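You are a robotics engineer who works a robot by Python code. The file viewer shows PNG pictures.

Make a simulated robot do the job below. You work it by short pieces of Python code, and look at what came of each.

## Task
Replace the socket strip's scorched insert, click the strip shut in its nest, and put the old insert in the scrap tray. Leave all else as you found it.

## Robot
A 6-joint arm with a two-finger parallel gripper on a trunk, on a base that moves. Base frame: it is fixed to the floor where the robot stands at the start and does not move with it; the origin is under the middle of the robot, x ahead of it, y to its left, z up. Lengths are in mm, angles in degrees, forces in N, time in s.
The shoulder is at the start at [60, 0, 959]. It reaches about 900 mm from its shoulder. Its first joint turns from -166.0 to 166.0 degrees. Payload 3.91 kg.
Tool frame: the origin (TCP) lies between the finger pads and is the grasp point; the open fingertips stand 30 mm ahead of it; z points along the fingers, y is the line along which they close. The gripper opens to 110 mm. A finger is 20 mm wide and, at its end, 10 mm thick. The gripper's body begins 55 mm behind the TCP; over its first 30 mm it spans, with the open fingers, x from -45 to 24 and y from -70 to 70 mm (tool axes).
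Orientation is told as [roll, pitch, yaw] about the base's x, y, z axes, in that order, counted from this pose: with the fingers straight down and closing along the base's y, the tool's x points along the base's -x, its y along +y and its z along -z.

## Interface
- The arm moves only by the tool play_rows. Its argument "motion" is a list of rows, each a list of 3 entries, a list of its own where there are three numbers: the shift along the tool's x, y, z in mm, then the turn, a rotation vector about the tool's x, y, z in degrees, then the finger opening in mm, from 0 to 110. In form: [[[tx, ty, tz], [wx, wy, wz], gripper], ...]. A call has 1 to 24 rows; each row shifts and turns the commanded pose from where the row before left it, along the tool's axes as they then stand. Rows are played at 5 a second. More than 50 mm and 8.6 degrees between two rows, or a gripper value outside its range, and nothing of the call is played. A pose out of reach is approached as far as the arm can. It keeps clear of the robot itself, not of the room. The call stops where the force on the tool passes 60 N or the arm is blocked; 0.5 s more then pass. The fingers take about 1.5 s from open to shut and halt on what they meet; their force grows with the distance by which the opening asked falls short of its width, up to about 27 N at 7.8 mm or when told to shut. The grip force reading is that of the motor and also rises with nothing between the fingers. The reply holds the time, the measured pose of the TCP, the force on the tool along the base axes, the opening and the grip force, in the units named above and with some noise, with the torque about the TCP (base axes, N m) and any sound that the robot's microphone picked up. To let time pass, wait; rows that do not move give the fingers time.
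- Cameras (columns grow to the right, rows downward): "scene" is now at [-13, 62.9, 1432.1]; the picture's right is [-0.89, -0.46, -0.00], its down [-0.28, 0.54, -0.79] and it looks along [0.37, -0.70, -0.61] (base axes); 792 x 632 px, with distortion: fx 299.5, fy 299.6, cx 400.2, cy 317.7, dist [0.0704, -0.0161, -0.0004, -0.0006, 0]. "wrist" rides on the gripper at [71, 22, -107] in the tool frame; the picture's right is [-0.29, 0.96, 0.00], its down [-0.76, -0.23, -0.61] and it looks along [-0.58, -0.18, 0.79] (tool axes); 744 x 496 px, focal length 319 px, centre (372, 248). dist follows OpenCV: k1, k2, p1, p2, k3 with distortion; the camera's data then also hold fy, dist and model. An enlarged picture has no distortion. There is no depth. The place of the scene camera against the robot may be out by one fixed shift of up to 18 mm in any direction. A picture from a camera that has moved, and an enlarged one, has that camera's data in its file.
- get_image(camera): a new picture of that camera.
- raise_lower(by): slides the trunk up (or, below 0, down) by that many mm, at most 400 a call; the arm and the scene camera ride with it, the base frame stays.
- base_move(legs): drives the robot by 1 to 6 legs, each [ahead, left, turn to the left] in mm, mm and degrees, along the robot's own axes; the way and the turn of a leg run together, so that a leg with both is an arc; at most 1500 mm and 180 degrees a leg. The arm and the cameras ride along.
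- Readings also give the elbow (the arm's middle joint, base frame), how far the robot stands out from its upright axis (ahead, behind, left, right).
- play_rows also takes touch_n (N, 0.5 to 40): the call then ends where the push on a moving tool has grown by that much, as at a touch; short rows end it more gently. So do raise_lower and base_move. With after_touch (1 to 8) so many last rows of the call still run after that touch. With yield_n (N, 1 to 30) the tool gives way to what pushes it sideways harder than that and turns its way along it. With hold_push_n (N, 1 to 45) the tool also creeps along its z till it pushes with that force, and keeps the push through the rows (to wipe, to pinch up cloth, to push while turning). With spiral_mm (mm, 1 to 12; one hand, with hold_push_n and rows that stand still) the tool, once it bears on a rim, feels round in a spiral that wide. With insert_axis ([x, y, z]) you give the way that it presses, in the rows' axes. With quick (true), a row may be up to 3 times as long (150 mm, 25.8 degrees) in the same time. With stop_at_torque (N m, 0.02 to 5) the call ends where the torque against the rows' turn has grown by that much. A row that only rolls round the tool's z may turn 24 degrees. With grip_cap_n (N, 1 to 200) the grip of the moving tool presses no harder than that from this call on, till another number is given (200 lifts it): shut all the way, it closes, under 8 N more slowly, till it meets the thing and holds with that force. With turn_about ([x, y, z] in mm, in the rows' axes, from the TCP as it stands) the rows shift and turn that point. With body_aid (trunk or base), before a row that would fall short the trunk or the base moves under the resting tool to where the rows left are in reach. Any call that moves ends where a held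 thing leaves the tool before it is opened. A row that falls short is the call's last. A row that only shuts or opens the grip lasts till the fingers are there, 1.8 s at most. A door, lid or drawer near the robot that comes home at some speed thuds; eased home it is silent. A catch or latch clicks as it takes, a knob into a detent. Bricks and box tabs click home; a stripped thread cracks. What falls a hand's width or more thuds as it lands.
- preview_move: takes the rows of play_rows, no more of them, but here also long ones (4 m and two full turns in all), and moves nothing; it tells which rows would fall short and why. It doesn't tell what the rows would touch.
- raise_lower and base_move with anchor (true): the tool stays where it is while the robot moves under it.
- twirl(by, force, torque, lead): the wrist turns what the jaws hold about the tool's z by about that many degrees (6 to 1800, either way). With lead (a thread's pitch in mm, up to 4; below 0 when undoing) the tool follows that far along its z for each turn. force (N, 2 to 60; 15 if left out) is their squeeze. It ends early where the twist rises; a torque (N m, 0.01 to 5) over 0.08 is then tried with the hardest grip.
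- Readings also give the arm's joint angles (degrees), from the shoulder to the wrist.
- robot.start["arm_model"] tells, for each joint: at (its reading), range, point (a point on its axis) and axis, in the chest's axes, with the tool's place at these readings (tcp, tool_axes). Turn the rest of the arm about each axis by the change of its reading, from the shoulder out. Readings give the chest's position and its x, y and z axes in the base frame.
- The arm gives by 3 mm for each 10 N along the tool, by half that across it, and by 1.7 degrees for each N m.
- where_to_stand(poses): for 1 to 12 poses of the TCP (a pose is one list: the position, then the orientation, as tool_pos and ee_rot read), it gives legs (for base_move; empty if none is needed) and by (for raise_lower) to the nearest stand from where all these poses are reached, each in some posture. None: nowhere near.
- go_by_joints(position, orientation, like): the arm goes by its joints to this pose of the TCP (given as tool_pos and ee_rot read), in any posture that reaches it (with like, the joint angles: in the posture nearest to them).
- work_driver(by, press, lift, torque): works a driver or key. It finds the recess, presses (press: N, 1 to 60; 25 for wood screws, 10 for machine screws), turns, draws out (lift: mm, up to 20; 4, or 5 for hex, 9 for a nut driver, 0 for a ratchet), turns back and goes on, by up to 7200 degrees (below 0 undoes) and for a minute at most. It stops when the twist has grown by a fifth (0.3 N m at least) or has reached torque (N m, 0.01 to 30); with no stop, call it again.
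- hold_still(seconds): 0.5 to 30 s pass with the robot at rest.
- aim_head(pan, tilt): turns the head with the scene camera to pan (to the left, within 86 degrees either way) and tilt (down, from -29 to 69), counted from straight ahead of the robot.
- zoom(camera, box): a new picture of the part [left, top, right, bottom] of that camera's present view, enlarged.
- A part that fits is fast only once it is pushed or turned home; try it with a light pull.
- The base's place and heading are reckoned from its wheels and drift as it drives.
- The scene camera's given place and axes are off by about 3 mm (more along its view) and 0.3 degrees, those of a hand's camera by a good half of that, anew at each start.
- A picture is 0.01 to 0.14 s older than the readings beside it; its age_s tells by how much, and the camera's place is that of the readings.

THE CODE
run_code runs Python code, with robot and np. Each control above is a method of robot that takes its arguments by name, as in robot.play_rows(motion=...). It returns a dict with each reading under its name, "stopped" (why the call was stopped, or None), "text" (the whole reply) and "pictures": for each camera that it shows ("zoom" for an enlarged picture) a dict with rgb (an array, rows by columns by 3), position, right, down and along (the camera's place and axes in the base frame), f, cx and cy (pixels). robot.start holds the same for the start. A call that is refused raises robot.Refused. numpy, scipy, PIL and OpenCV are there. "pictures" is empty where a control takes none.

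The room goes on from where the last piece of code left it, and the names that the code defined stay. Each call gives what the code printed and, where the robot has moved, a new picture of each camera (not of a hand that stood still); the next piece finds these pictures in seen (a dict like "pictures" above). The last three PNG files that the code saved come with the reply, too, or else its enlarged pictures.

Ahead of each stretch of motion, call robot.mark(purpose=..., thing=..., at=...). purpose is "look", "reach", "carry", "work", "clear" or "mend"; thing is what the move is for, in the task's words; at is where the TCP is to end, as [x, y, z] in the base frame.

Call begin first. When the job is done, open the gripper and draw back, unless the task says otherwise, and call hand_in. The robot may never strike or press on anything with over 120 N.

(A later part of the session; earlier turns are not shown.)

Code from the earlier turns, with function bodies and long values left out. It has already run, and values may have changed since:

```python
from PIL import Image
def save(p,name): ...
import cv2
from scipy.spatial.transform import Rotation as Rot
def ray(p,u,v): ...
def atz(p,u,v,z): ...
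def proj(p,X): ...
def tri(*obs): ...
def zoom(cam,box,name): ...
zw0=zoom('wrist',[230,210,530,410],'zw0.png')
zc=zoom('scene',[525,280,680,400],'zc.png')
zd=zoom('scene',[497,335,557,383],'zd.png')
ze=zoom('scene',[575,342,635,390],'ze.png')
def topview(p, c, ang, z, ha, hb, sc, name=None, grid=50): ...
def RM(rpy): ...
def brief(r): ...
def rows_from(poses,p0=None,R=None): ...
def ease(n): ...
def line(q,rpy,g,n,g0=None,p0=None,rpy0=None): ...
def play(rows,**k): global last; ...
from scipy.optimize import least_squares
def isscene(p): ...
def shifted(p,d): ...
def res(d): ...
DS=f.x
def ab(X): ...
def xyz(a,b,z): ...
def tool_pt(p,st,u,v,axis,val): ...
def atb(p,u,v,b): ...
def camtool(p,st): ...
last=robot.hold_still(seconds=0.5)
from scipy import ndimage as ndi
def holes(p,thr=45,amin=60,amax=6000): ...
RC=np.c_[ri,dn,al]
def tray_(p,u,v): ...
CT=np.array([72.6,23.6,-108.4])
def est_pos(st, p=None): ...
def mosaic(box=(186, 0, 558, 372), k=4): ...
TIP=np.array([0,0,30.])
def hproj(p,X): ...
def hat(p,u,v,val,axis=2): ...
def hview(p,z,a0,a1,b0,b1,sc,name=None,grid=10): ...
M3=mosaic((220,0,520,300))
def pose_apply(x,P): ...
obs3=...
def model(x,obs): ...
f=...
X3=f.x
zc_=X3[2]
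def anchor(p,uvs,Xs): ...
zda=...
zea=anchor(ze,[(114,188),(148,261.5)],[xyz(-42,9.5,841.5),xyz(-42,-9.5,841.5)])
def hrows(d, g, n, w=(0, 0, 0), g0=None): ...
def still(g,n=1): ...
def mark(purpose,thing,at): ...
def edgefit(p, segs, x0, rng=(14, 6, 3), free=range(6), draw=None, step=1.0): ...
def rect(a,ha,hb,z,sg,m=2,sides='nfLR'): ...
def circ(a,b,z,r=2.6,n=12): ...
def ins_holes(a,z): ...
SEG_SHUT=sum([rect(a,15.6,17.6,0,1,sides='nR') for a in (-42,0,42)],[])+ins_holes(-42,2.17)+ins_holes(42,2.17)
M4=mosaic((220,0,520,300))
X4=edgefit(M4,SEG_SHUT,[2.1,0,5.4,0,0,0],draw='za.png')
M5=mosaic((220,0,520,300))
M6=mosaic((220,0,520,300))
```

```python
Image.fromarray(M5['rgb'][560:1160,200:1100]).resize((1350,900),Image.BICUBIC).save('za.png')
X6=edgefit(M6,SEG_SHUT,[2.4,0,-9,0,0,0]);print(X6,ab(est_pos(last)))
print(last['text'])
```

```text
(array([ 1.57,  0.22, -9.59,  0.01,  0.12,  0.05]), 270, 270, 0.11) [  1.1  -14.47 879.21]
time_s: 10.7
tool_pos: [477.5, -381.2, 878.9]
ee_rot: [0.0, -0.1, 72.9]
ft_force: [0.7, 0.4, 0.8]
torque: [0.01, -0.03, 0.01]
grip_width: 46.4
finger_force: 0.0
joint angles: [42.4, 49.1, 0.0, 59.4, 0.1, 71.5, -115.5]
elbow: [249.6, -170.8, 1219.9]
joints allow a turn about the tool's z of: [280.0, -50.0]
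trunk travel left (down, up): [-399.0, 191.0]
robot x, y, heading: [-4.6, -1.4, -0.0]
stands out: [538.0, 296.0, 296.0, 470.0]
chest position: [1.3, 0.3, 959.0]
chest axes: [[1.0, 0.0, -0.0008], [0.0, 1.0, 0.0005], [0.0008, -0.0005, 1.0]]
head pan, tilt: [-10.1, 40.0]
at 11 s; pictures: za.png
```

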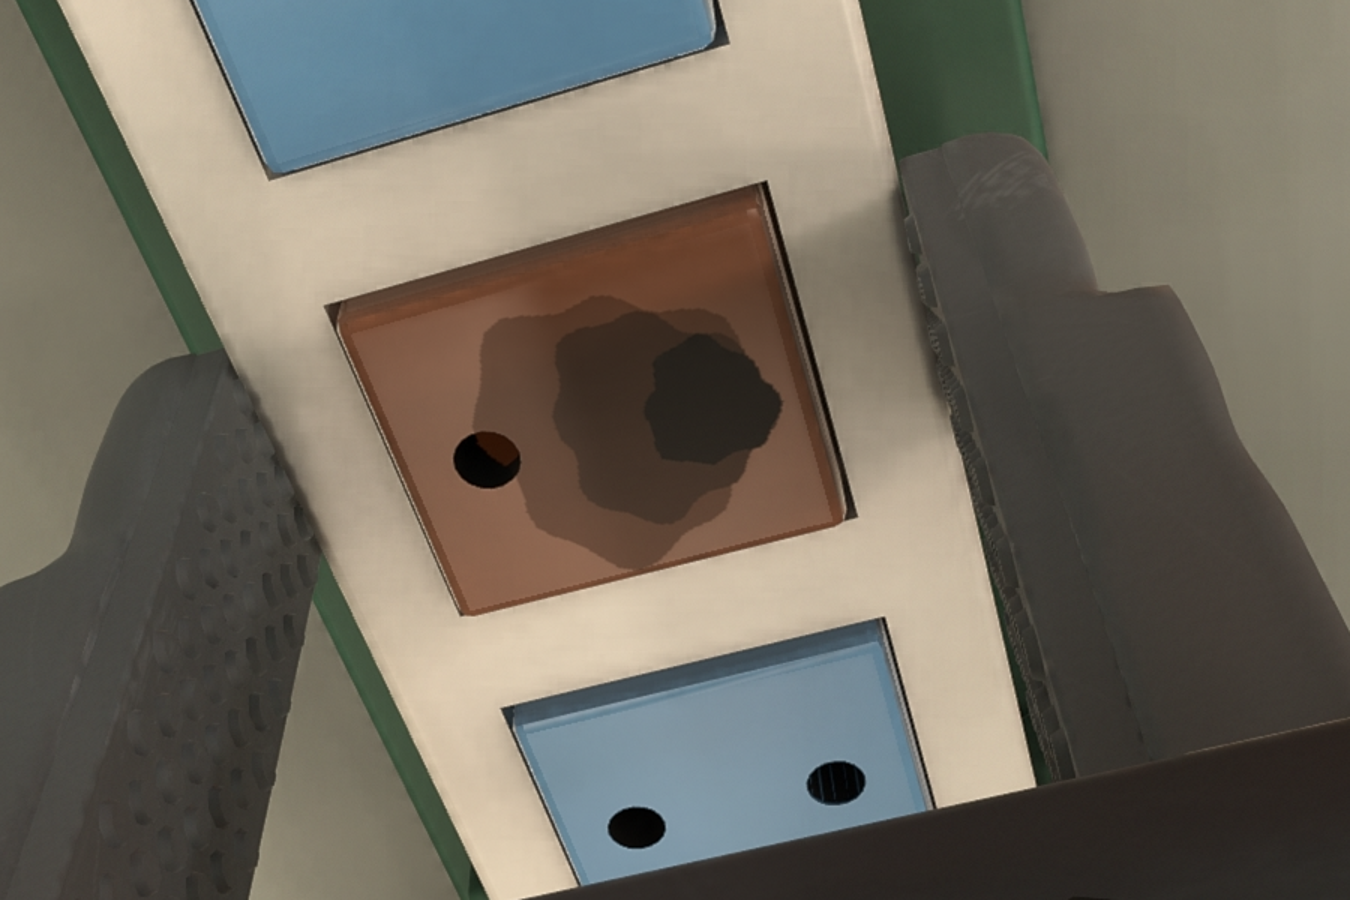

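```python
mark('mend',"socket strip's cover",xyz(1,-14.4,862.8))
play(still(62,1)+hrows([0,0.2,-16.5],62,3))
M7=mosaic((220,0,520,300));X7=edgefit(M7,SEG_SHUT,[1.6,0,6.8,0,0,0]);print(X7)
play(still(36,2))
M8=mosaic((220,0,520,300));X8=edgefit(M8,SEG_SHUT,X7[0]);print(X8)
mark('work',"socket strip's cover",xyz(1,-14.4,866))
play(hrows([0,0,2.5],36,1))
M9=mosaic((220,0,520,300));X9=edgefit(M9,SEG_SHUT,X8[0],draw='za.png');print(X9)
zz=zoom('scene',[497,335,557,383],'zb.png')
```

```text
{'time_s': 12.1, 'stopped': None, 'tool_pos': [478.5, -379.9, 862.3], 'ee_rot': [0.1, -0.2, 72.9], 'ft_force': [0.7, 0.8, -0.5], 'torque': [0.01, 0.01, 0.0], 'grip_width': 61.6, 'finger_force': 0.1, 'joint angles': [42.3, 50.4, 0.0, 60.2, 0.1, 69.5, -115.4]}
  >> joints allow a turn about the tool's z of: [280.0, -50.0]
(array([ 1.07, -0.55,  7.37,  0.16,  0.16,  0.06]), 263, 270, 0.14)
{'time_s': 13.1, 'stopped': None, 'tool_pos': [478.0, -380.3, 862.7], 'ee_rot': [0.1, -0.2, 72.9], 'ft_force': [0.0, 0.3, -0.6], 'torque': [0.0, 0.01, 0.02], 'grip_width': 53.1, 'finger_force': 27.0, 'joint angles': [42.4, 50.4, 0.0, 60.1, 0.1, 69.6, -115.5]}
  >> mean force: [0.12, 0.27, 0.01]
  >> joints allow a turn about the tool's z of: [280.0, -50.0]
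(array([1.75, 0.1 , 6.96, 0.14, 0.16, 0.02]), 263, 270, 0.16)
{'time_s': 13.8, 'stopped': None, 'tool_pos': [478.5, -381.1, 864.0], 'ee_rot': [0.3, -0.1, 73.1], 'ft_force': [-1.5, 0.5, -2.1], 'torque': [-0.03, 0.01, -0.02], 'grip_width': 53.1, 'finger_force': 27.1, 'joint angles': [42.3, 50.3, 0.0, 60.0, 0.0, 69.9, -115.3]}
  >> joints allow a turn about the tool's z of: [280.0, -50.0]
(array([1.75, 0.1 , 6.95, 0.15, 0.16, 0.02]), 263, 270, 0.18)
at 14 s; pictures: scene, wrist, za.png, zb.png
```

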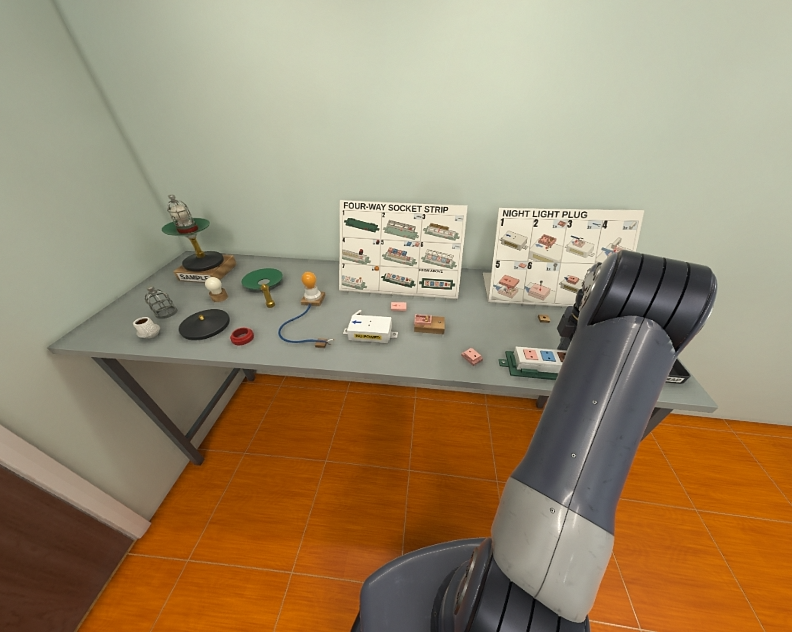

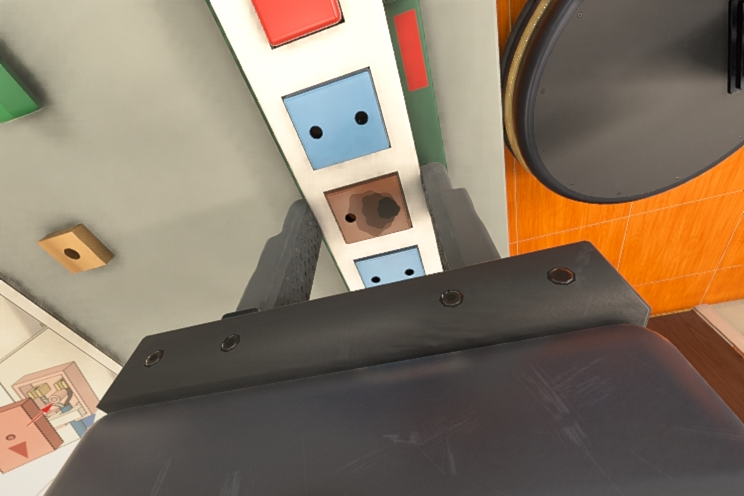

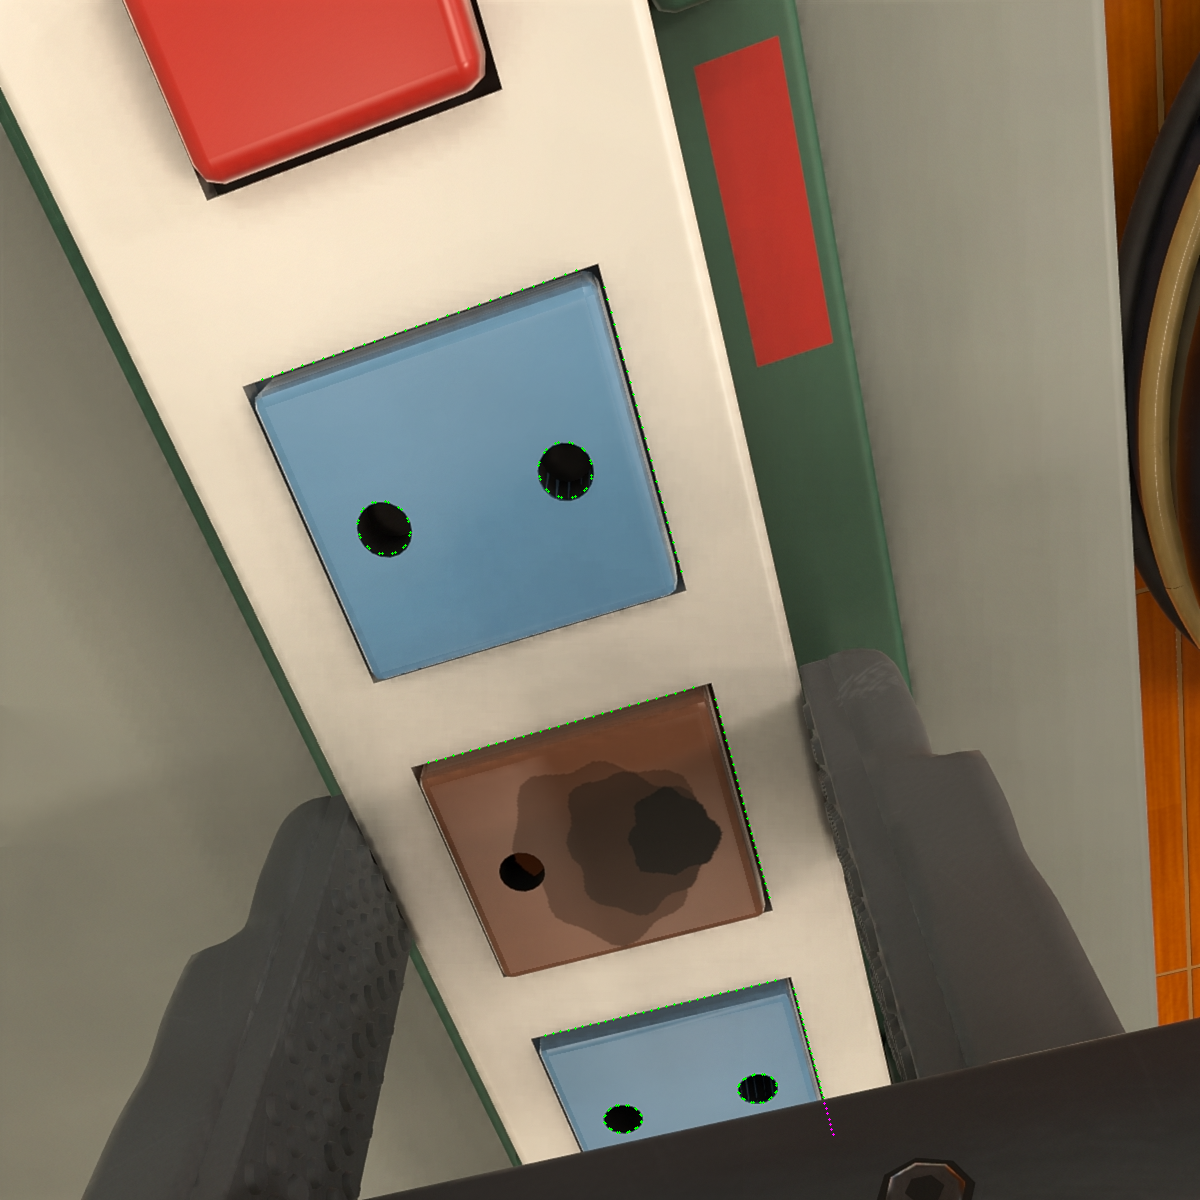

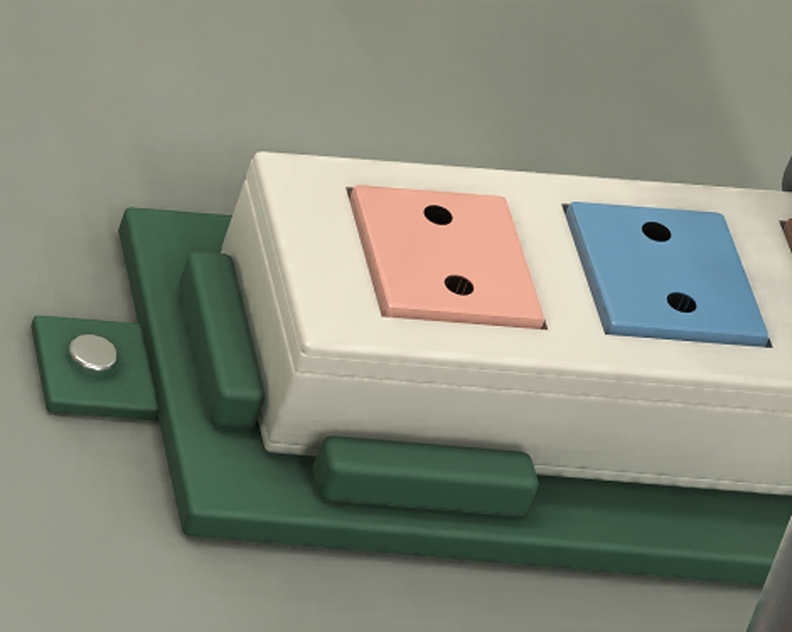

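```python
print(M6['age_s'])
mark('mend',"socket strip's cover",xyz(1,-14.4,865))
play(hrows([0,0,-2.3],36,1)+still(60,1)+hrows([0,0,2.6],60,1)+still(36,2))
M10=mosaic((220,0,520,300));X10=edgefit(M10,SEG_SHUT,[1.7,0,4.5,0,0,0]);print(X10)
mark('work',"socket strip's cover",xyz(1,-14.4,868))
play(hrows([0,0,3],36,2))
M11=mosaic((220,0,520,300));X11=edgefit(M11,SEG_SHUT,X10[0],draw='za.png');print(X11)
zz=zoom('scene',[497,335,557,383],'zb.png')
```

```text
0.081
{'time_s': 15.3, 'stopped': None, 'tool_pos': [478.8, -380.9, 864.2], 'ee_rot': [0.2, -0.1, 73.1], 'ft_force': [-0.8, -0.1, 0.3], 'torque': [-0.04, -0.06, 0.01], 'grip_width': 53.1, 'finger_force': 26.9, 'joint angles': [42.4, 50.2, 0.0, 59.9, 0.1, 70.0, -115.5]}
  >> mean force: [0.02, 0.23, 0.22]
  >> joints allow a turn about the tool's z of: [280.0, -50.0]
(array([1.58, 0.1 , 4.62, 0.22, 0.11, 0.02]), 265, 270, 0.1)
{'time_s': 16.1, 'stopped': None, 'tool_pos': [478.9, -380.5, 866.7], 'ee_rot': [0.3, -0.1, 73.1], 'ft_force': [-1.6, 0.1, -2.0], 'torque': [-0.01, 0.03, 0.03], 'grip_width': 53.1, 'finger_force': 26.9, 'joint angles': [42.3, 50.1, 0.0, 59.7, 0.0, 70.4, -115.4]}
  >> joints allow a turn about the tool's z of: [280.0, -50.0]
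(array([1.58, 0.1 , 4.62, 0.22, 0.11, 0.02]), 265, 270, 0.19)
at 16 s; pictures: scene, wrist, za.png, zb.png
```

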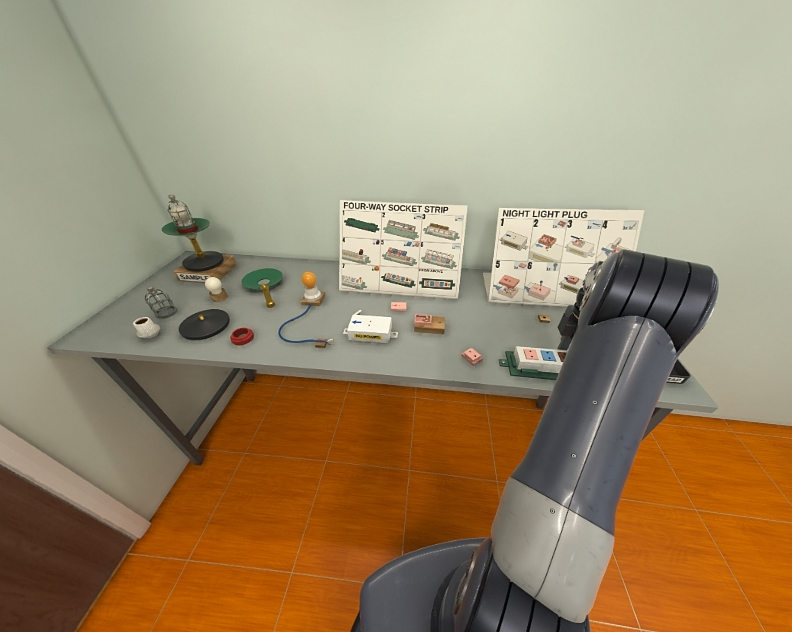

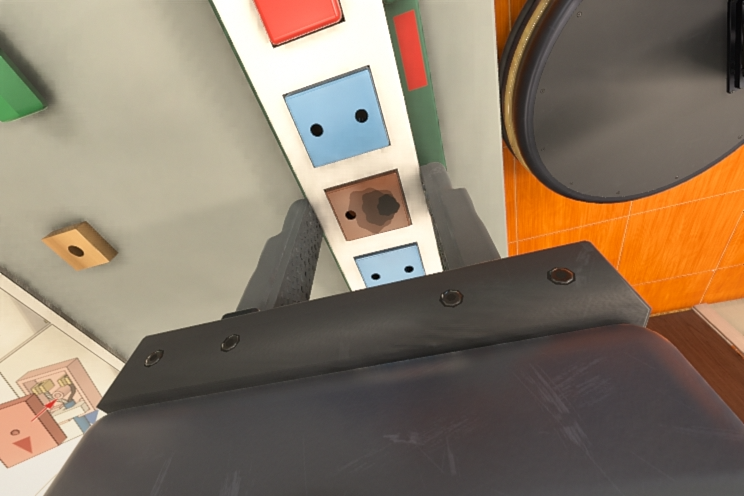

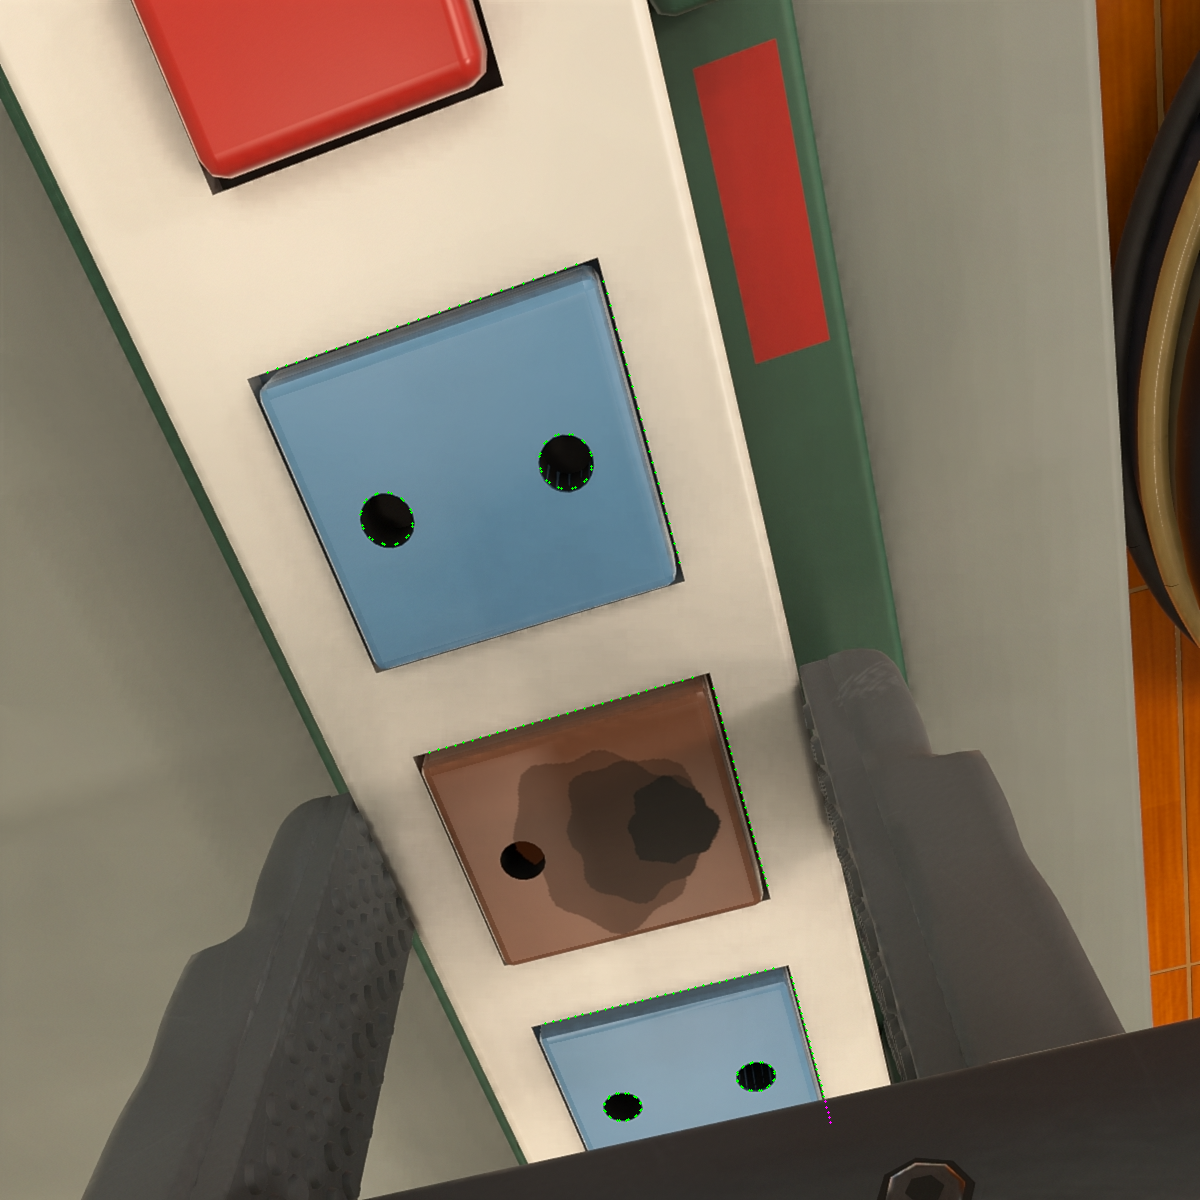

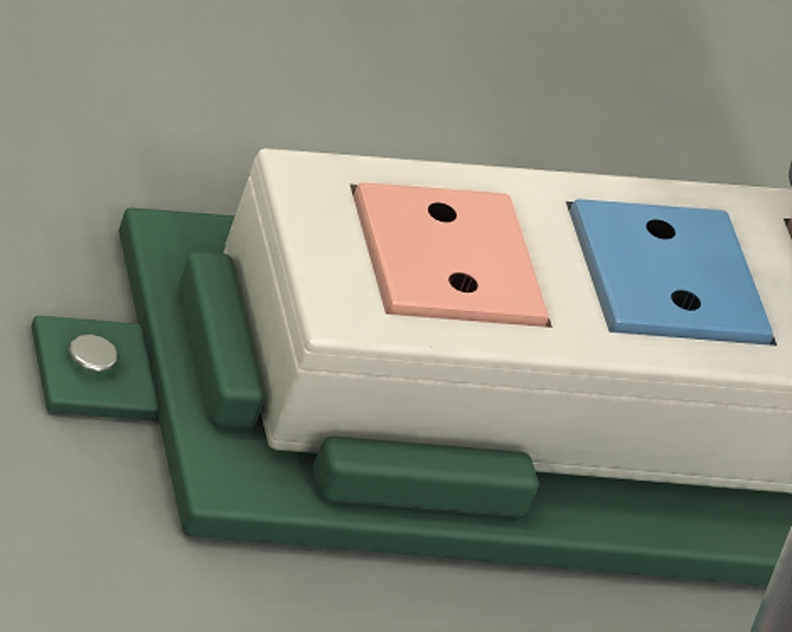

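```python
def crop(p,box,k,name):
    l,t,r_,b=box;Image.fromarray(np.asarray(p['rgb'])[t:b,l:r_].astype(np.uint8)).resize((int((r_-l)*k),int((b-t)*k)),Image.LANCZOS).save(name)
crop(zc,(400,230,580,330),6,'za.png')
def avgzoom(cam,box,n=4):
    ps=[robot.zoom(camera=cam,box=box)['pictures']['zoom'] for _ in range(n)];p=dict(ps[0]);p['rgb']=np.mean([q['rgb'] for q in ps],0);return p
ims=[avgzoom('scene',b)['rgb'] for b in ([402,221,424,239],[350,273,372,291],[400,274,422,292],[358,247,380,265])]
Image.fromarray(np.vstack([np.hstack(ims[:2]),np.hstack(ims[2:])]).astype(np.uint8)).save('zb.png')
zz=zoom('scene',[300,280,470,370],'zc.png')
```

```text
at 16 s; pictures: za.png, zb.png, zc.png
```

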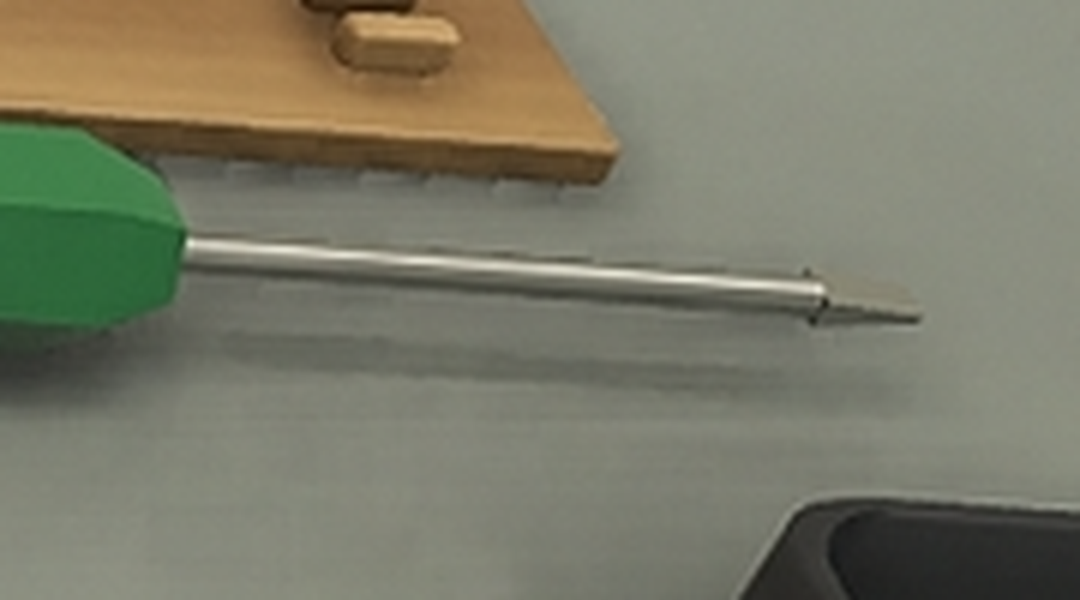

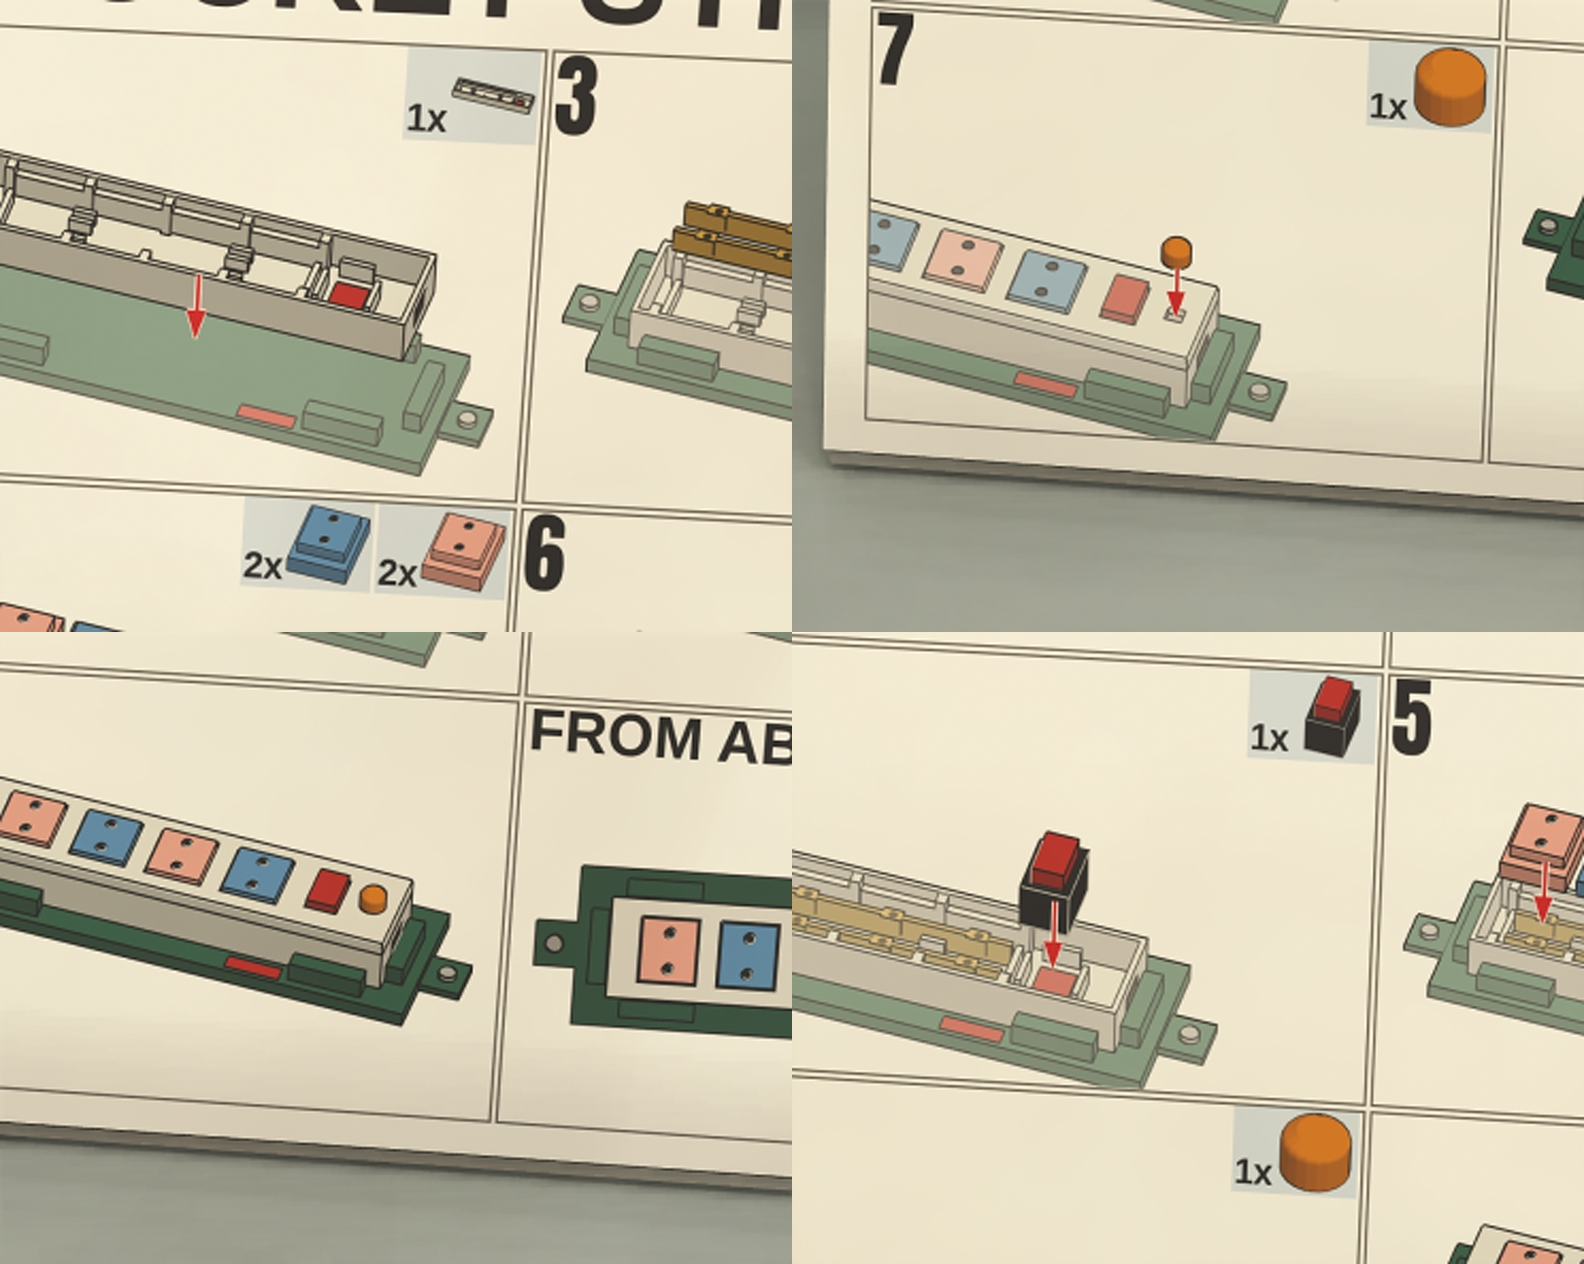

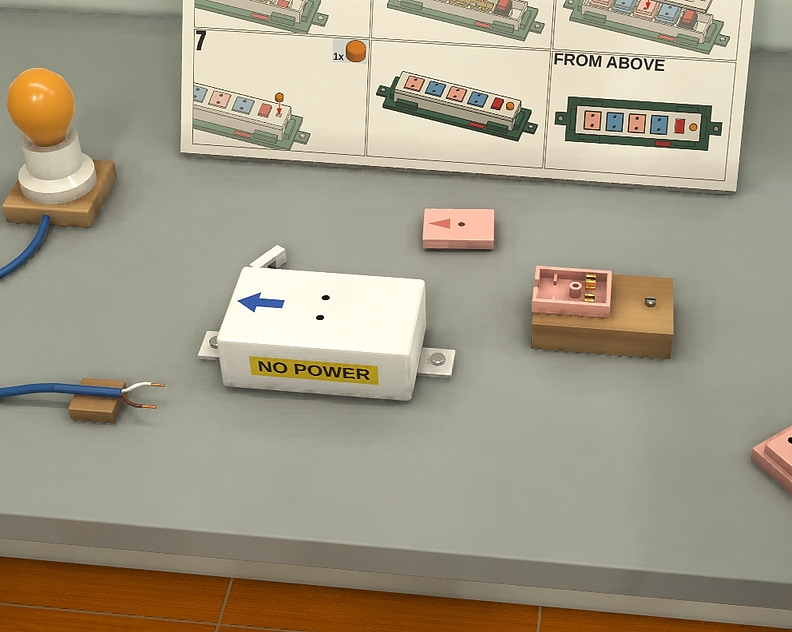

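```python
def sub_corner(p,uv):
    g=np.asarray(p['rgb']).astype(np.float32);g=g[...,0]-g[...,1];return g
def redmark(p,x):
    g=np.asarray(p['rgb']).astype(np.float32);m=(g[...,0]-g[...,1]>50)
    L,n=ndi.label(m);c=hproj(p,pose_apply(x,[[-52,-35,-32]]))[0];i=L[int(c[1]),int(c[0])]
    vv,uu=np.nonzero(L==i)
    R=Rot.from_rotvec(x[3:6],degrees=True).as_matrix()
    d=-(np.c_[(uu-p['cx'])/p['f'],(vv-p['cy'])/p['f'],np.ones(len(uu))]@RC.T)@R;o=R.T@(-(CT-TIP)-x[:3])
    X=o+d*((-32-o[2])/d[:,2])[:,None]
    return X[:,:2].mean(0),X[:,:2].std(0)*12**.5
for n,p,x0 in [('M3',M3,X3[:6]),('M4',M4,X4[0]),('M5 grip',M5,[2.46,.12,4.67,0,0,0]),('M6 after',M6,X6[0]),('M7',M7,X7[0]),('M8 grip',M8,X8[0]),('M9 lift',M9,X9[0]),('M10 grip',M10,X10[0]),('M11 lift',M11,X11[0])]:
    x=edgefit(p,SEG_SHUT,x0)[0];print(n,x,redmark(p,x),p['age_s'])
```

```text
M3 [  2.13  -0.11 -16.55   0.23  -0.36  -0.11] (array([-52.78, -35.03]), array([29.98,  9.03])) 0.07
M4 [ 2.17  0.05  4.86  0.2  -0.32 -0.11] (array([-52.87, -35.  ]), array([29.95,  9.03])) 0.085
M5 grip [ 2.47  0.12  4.66  0.03  0.03 -0.02] (array([-53.19, -34.43]), array([29.95,  9.02])) 0.066
M6 after [ 1.57  0.22 -9.59  0.01  0.13  0.05] (array([-52.98, -35.03]), array([29.95,  9.02])) 0.081
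M7 [ 1.08 -0.55  7.36  0.14  0.16  0.06] (array([-53.08, -35.03]), array([29.94,  9.02])) 0.095
M8 grip [1.75 0.1  6.95 0.15 0.16 0.02] (array([-53.03, -35.41]), array([29.93,  9.02])) 0.093
M9 lift [1.75 0.1  6.95 0.15 0.17 0.02] (array([-53.63, -35.47]), array([29.7 ,  8.95])) 0.075
M10 grip [1.58 0.1  4.62 0.21 0.11 0.02] (array([-52.92, -35.47]), array([29.94,  9.02])) 0.089
M11 lift [1.58 0.1  4.62 0.21 0.11 0.02] (array([-53.29, -35.45]), array([29.57,  8.91])) 0.088
at 16 s; pictures: none, as the robot has not moved
```

```python
SEG_COV=sum([rect(a,15.6,17.6,0,1,sides='nR') for a in (-42,0,42)],[])+[([-80,26.7,-0.5],[-15,26.7,-0.5],[0,-1,0],1)]
def relfit(p,x0):
    x=edgefit(p,SEG_COV,x0)[0]
    y=edgefit(p,ins_holes(-42,2.17)+ins_holes(42,2.17),x,free=[0,1,2,5])[0]
    return x,(y-x)[[0,1,2,5]],redmark(p,x)
for n,p,x0 in [('M4',M4,X4[0]),('M5 grip',M5,[2.46,.12,4.67,0,0,0]),('M6 after',M6,X6[0]),('M7',M7,X7[0]),('M8 grip',M8,X8[0]),('M9 lift',M9,X9[0]),('M10 grip',M10,X10[0]),('M11 lift',M11,X11[0])]:
    print(n,*relfit(p,x0))
last=robot.hold_still(seconds=0.6);brief(last)
mark('work',"socket strip's cover",xyz(1,-14.4,870))
play(hrows([0,-0.3,3],36,2)+still(36,3))
M12=mosaic((220,0,520,300));print(*relfit(M12,X11[0]))
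zz=zoom('scene',[497,335,557,383],'zb.png')
```

```text
M4 [ 2.16  0.04  4.87  0.24 -0.24 -0.1 ] [-0.05  0.01  0.19 -0.  ] (array([-52.82, -35.01]), array([29.95,  9.02]))
M5 grip [ 2.46  0.11  4.65  0.06  0.11 -0.02] [-0.05 -0.02  0.21  0.01] (array([-53.14, -34.43]), array([29.95,  9.02]))
M6 after [ 1.55  0.22 -9.57  0.14  0.16  0.06] [ 0.1   0.04 -0.03 -0.02] (array([-52.94, -35.1 ]), array([29.96,  9.03]))
M7 [ 1.07 -0.55  7.34  0.19  0.17  0.06] [ 0.11  0.04 -0.02 -0.01] (array([-53.07, -35.05]), array([29.95,  9.03]))
M8 grip [1.75 0.1  6.93 0.15 0.17 0.02] [ 0.12 -0.01 -0.01  0.02] (array([-53.02, -35.41]), array([29.93,  9.02]))
M9 lift [1.75 0.1  6.92 0.16 0.17 0.02] [ 0.12 -0.01 -0.03 -0.  ] (array([-53.63, -35.47]), array([29.71,  8.95]))
M10 grip [1.57 0.1  4.62 0.24 0.15 0.03] [ 0.15 -0.02 -0.06  0.02] (array([-52.89, -35.49]), array([29.94,  9.02]))
M11 lift [1.57 0.1  4.62 0.25 0.14 0.02] [ 0.14 -0.02 -0.05  0.  ] (array([-53.26, -35.46]), array([29.57,  8.91]))
{'time_s': 16.7, 'stopped': None, 'tool_pos': [478.9, -380.5, 866.7], 'ee_rot': [0.3, -0.1, 73.1], 'ft_force': [-1.2, -0.2, -1.9], 'torque': [-0.02, 0.03, 0.02], 'grip_width': 53.1, 'finger_force': 26.7, 'joint angles': [42.3, 50.1, 0.0, 59.7, 0.0, 70.4, -115.4]}
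  >> mean force: [-1.08, 0.55, -2.57]
{'time_s': 17.8, 'stopped': None, 'tool_pos': [477.0, -381.6, 869.7], 'ee_rot': [0.2, -0.1, 73.1], 'ft_force': [0.3, 0.4, -2.5], 'torque': [0.0, 0.01, 0.0], 'grip_width': 53.1, 'finger_force': 26.6, 'joint angles': [42.4, 49.9, 0.0, 59.6, 0.0, 70.7, -115.5]}
  >> mean force: [0.09, -0.16, -2.17]
  >> joints allow a turn about the tool's z of: [280.0, -50.0]
[1.57 0.1  4.62 0.23 0.15 0.03] [ 0.16 -0.03 -0.06  0.02] (array([-53.46, -35.1 ]), array([28.99,  8.73]))
at 18 s; pictures: scene, wrist, zb.png
```

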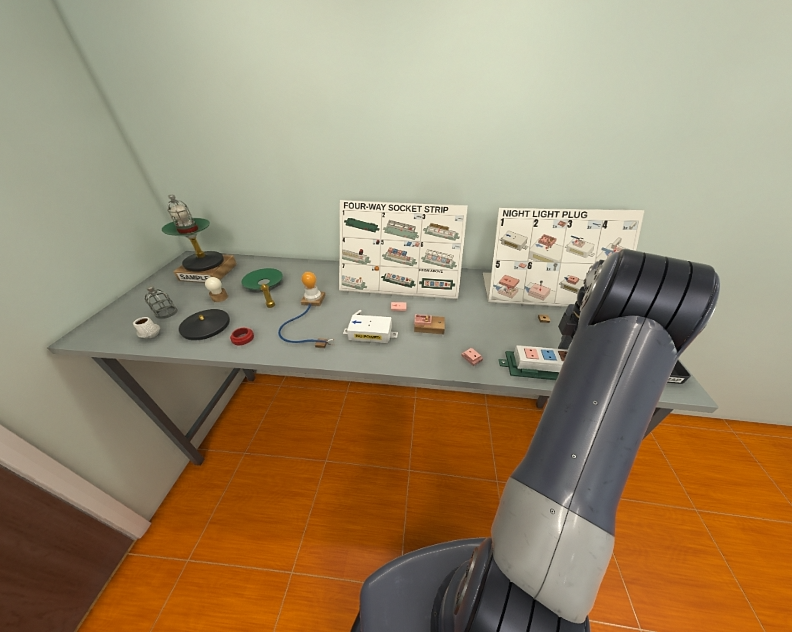

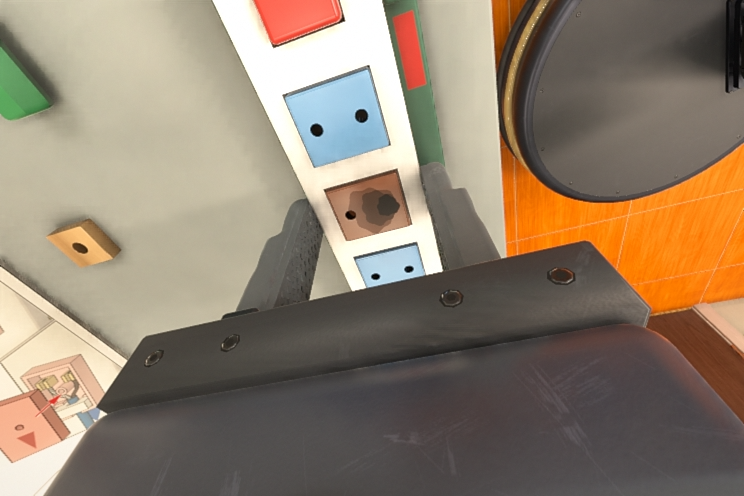

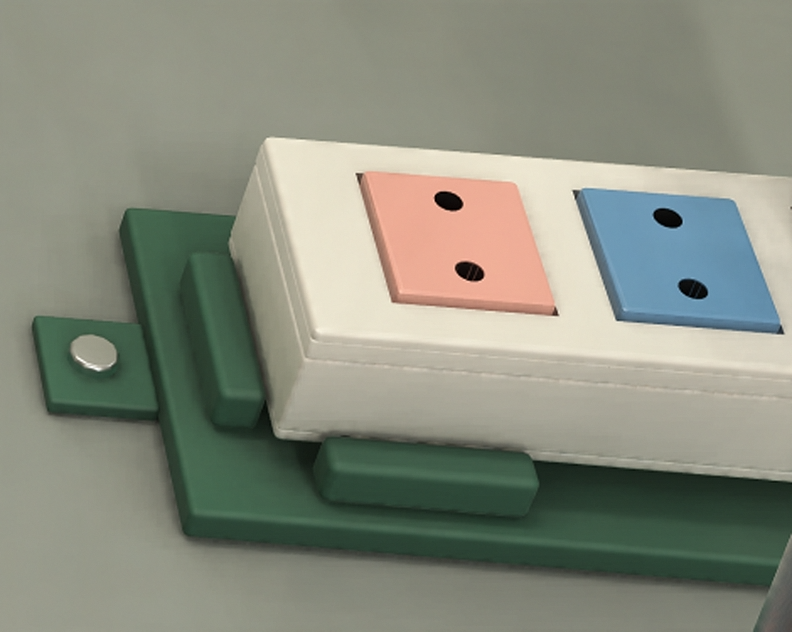

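```python
q1=avgzoom('scene',[508,343,530,361]);q2=avgzoom('scene',[512,354,534,372])
Image.fromarray(np.hstack([q1['rgb'],q2['rgb']]).astype(np.uint8)).save('za.png')
cards=[avgzoom('scene',b) for b in ([380,240,422,274],[418,240,460,274],[380,262,422,296],[380,212,422,246])]
Image.fromarray(np.vstack([np.hstack([c['rgb'] for c in cards[:2]]),np.hstack([c['rgb'] for c in cards[2:]])]).astype(np.uint8)).save('zb.png')
crop(zw0,(230,95,400,215),7,'zc.png')
for n,p,x0 in [('M4',M4,X4[0]),('M5 grip',M5,[2.46,.12,4.67,0,0,0]),('M7',M7,X7[0]),('M10 grip',M10,X10[0]),('M12',M12,X11[0])]:
    x=edgefit(p,SEG_COV,x0)[0]
    print(n,[(edgefit(p,sg,x,free=[0,1])[0]-x)[:2] for sg in (ins_holes(-42,2.17),circ(0,9.5,2.17),ins_holes(42,2.17))])
```

```text
M4 [array([-0.  ,  0.04]), array([ 0.09, -0.02]), array([0.12, 0.04])]
M5 grip [array([0.01, 0.12]), array([0.1, 0.1]), array([0.13, 0.02])]
M7 [array([0.11, 0.03]), array([0.09, 0.09]), array([0.08, 0.02])]
M10 grip [array([0.16, 0.07]), array([0.12, 0.04]), array([ 0.1 , -0.02])]
M12 [array([ 0.13, -0.01]), array([0.11, 0.04]), array([ 0.1 , -0.02])]
at 18 s; pictures: za.png, zb.png, zc.png
```

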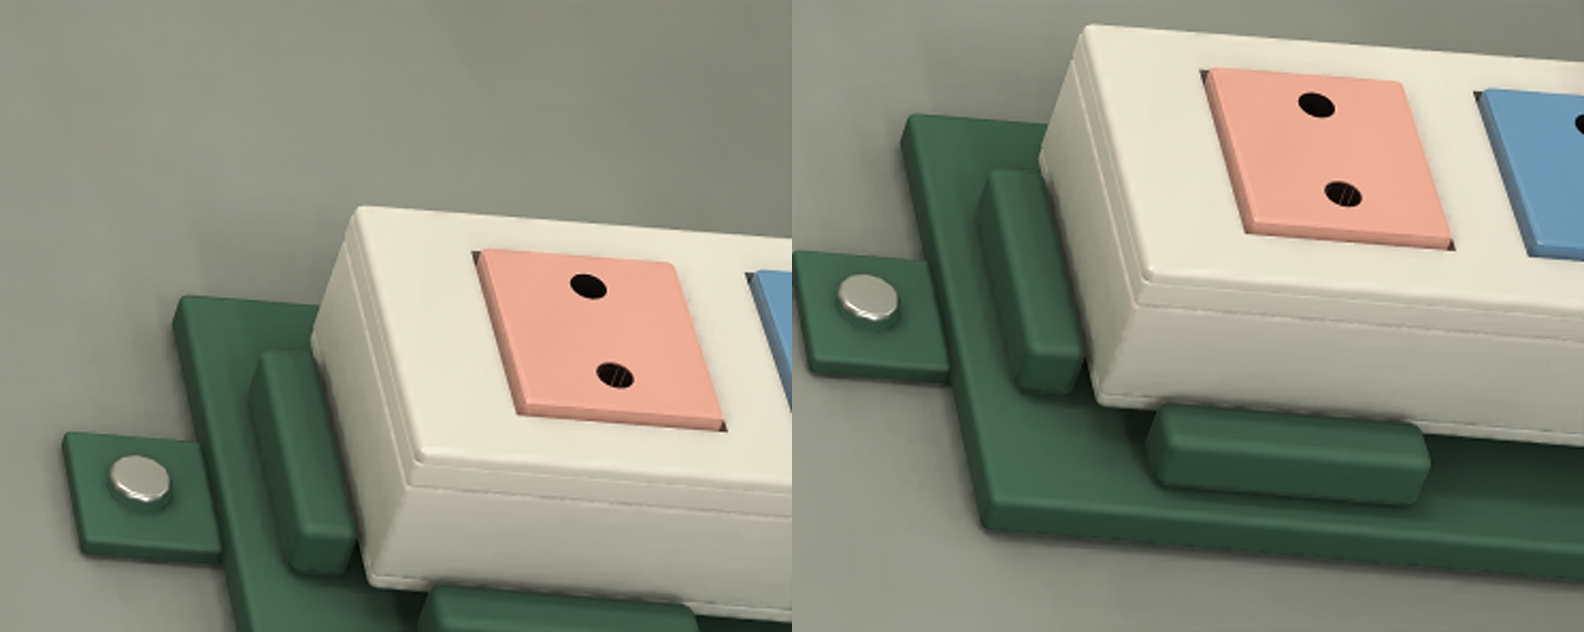

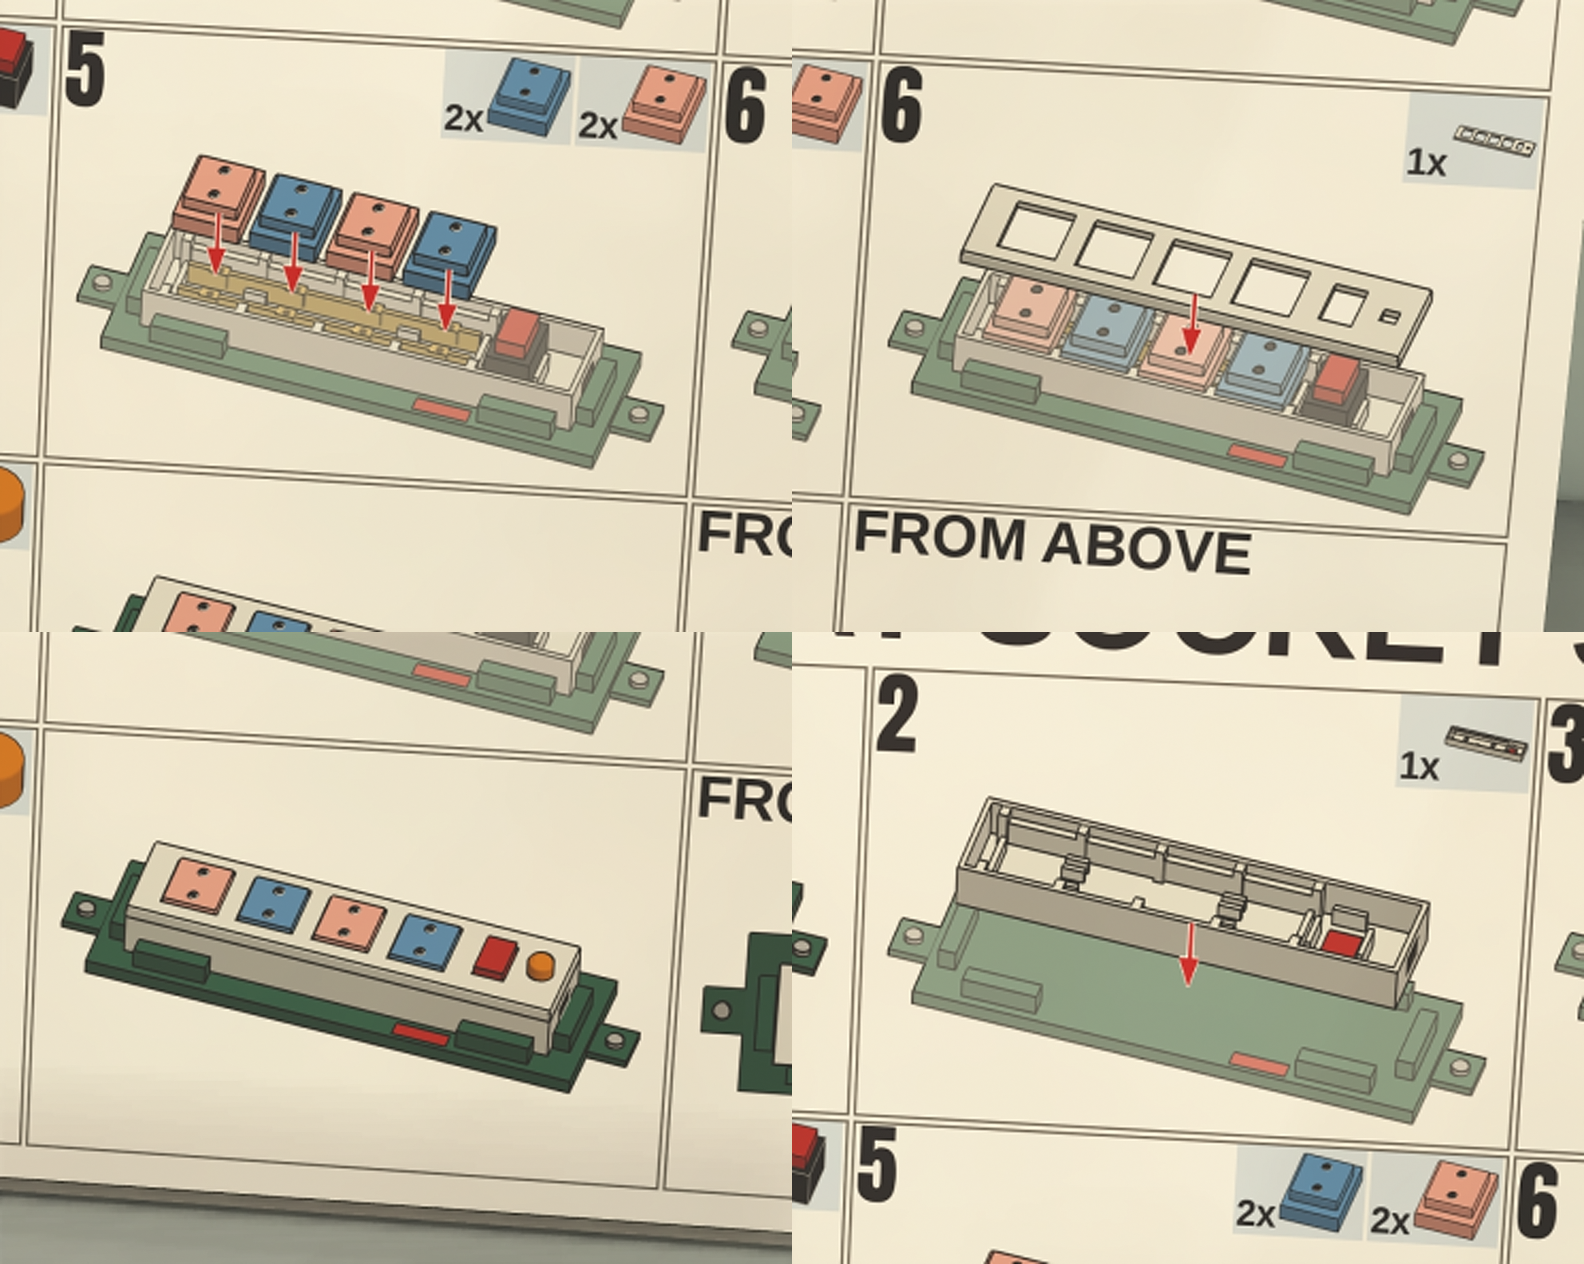

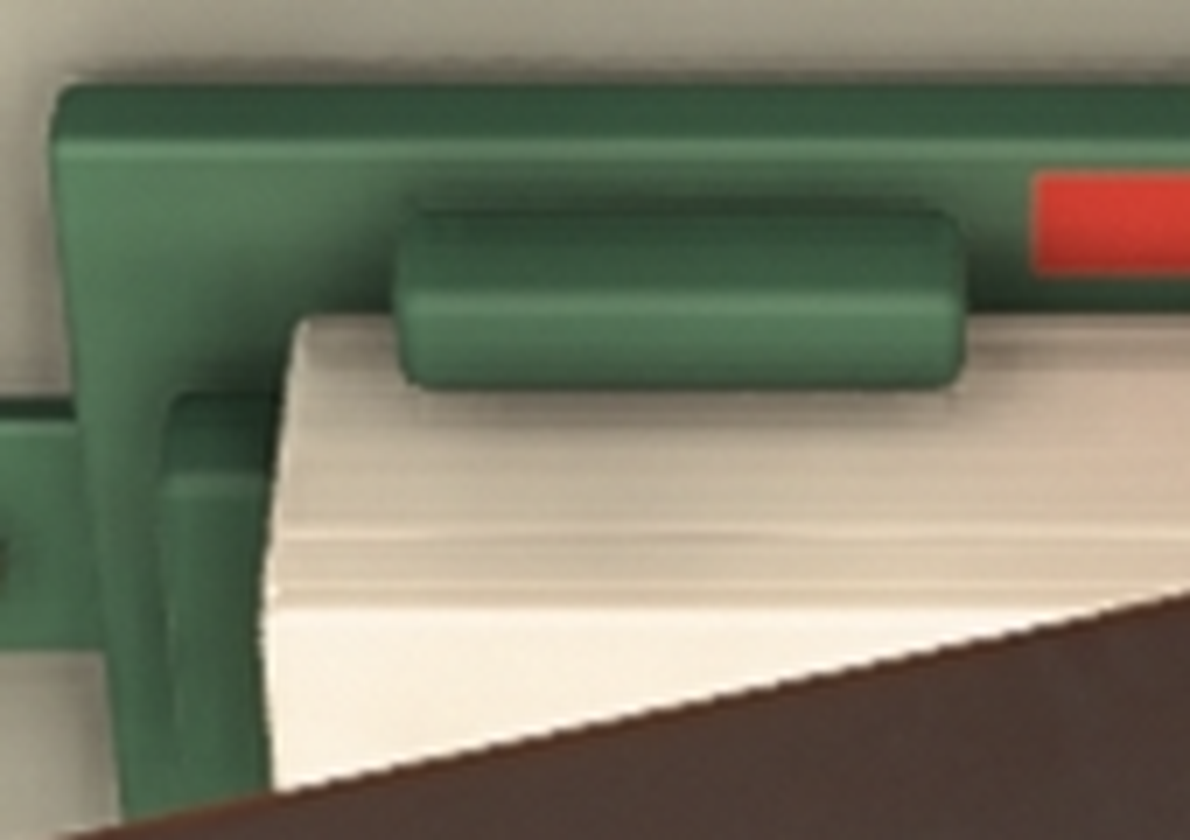

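```python
mark('work',"socket strip in its nest",xyz(1,-14.4,864))
play([[[0,0,2.5],[0,0,0],36]]*2+[[[0,0,1.0],[0,0,0],36]]*8,touch_n=17)
M13=mosaic((220,0,520,300));print(*relfit(M13,X11[0]))
```

```text
{'time_s': 20.1, 'stopped': None, 'tool_pos': [477.4, -380.7, 864.1], 'ee_rot': [0.2, -0.1, 73.1], 'ft_force': [-3.3, 2.1, 14.0], 'torque': [0.1, 0.14, -0.02], 'grip_width': 53.1, 'finger_force': 27.2, 'joint angles': [42.4, 50.4, 0.0, 59.8, 0.1, 70.0, -115.5]}
  >> joints allow a turn about the tool's z of: [280.0, -50.0]
[1.57 0.1  4.62 0.23 0.16 0.03] [ 0.15 -0.02 -0.03  0.03] (array([-52.79, -35.18]), array([29.97,  9.03]))
at 20 s; pictures: scene, wrist, 167_zoom.png, 168_zoom.png, 169_zoom.png
```

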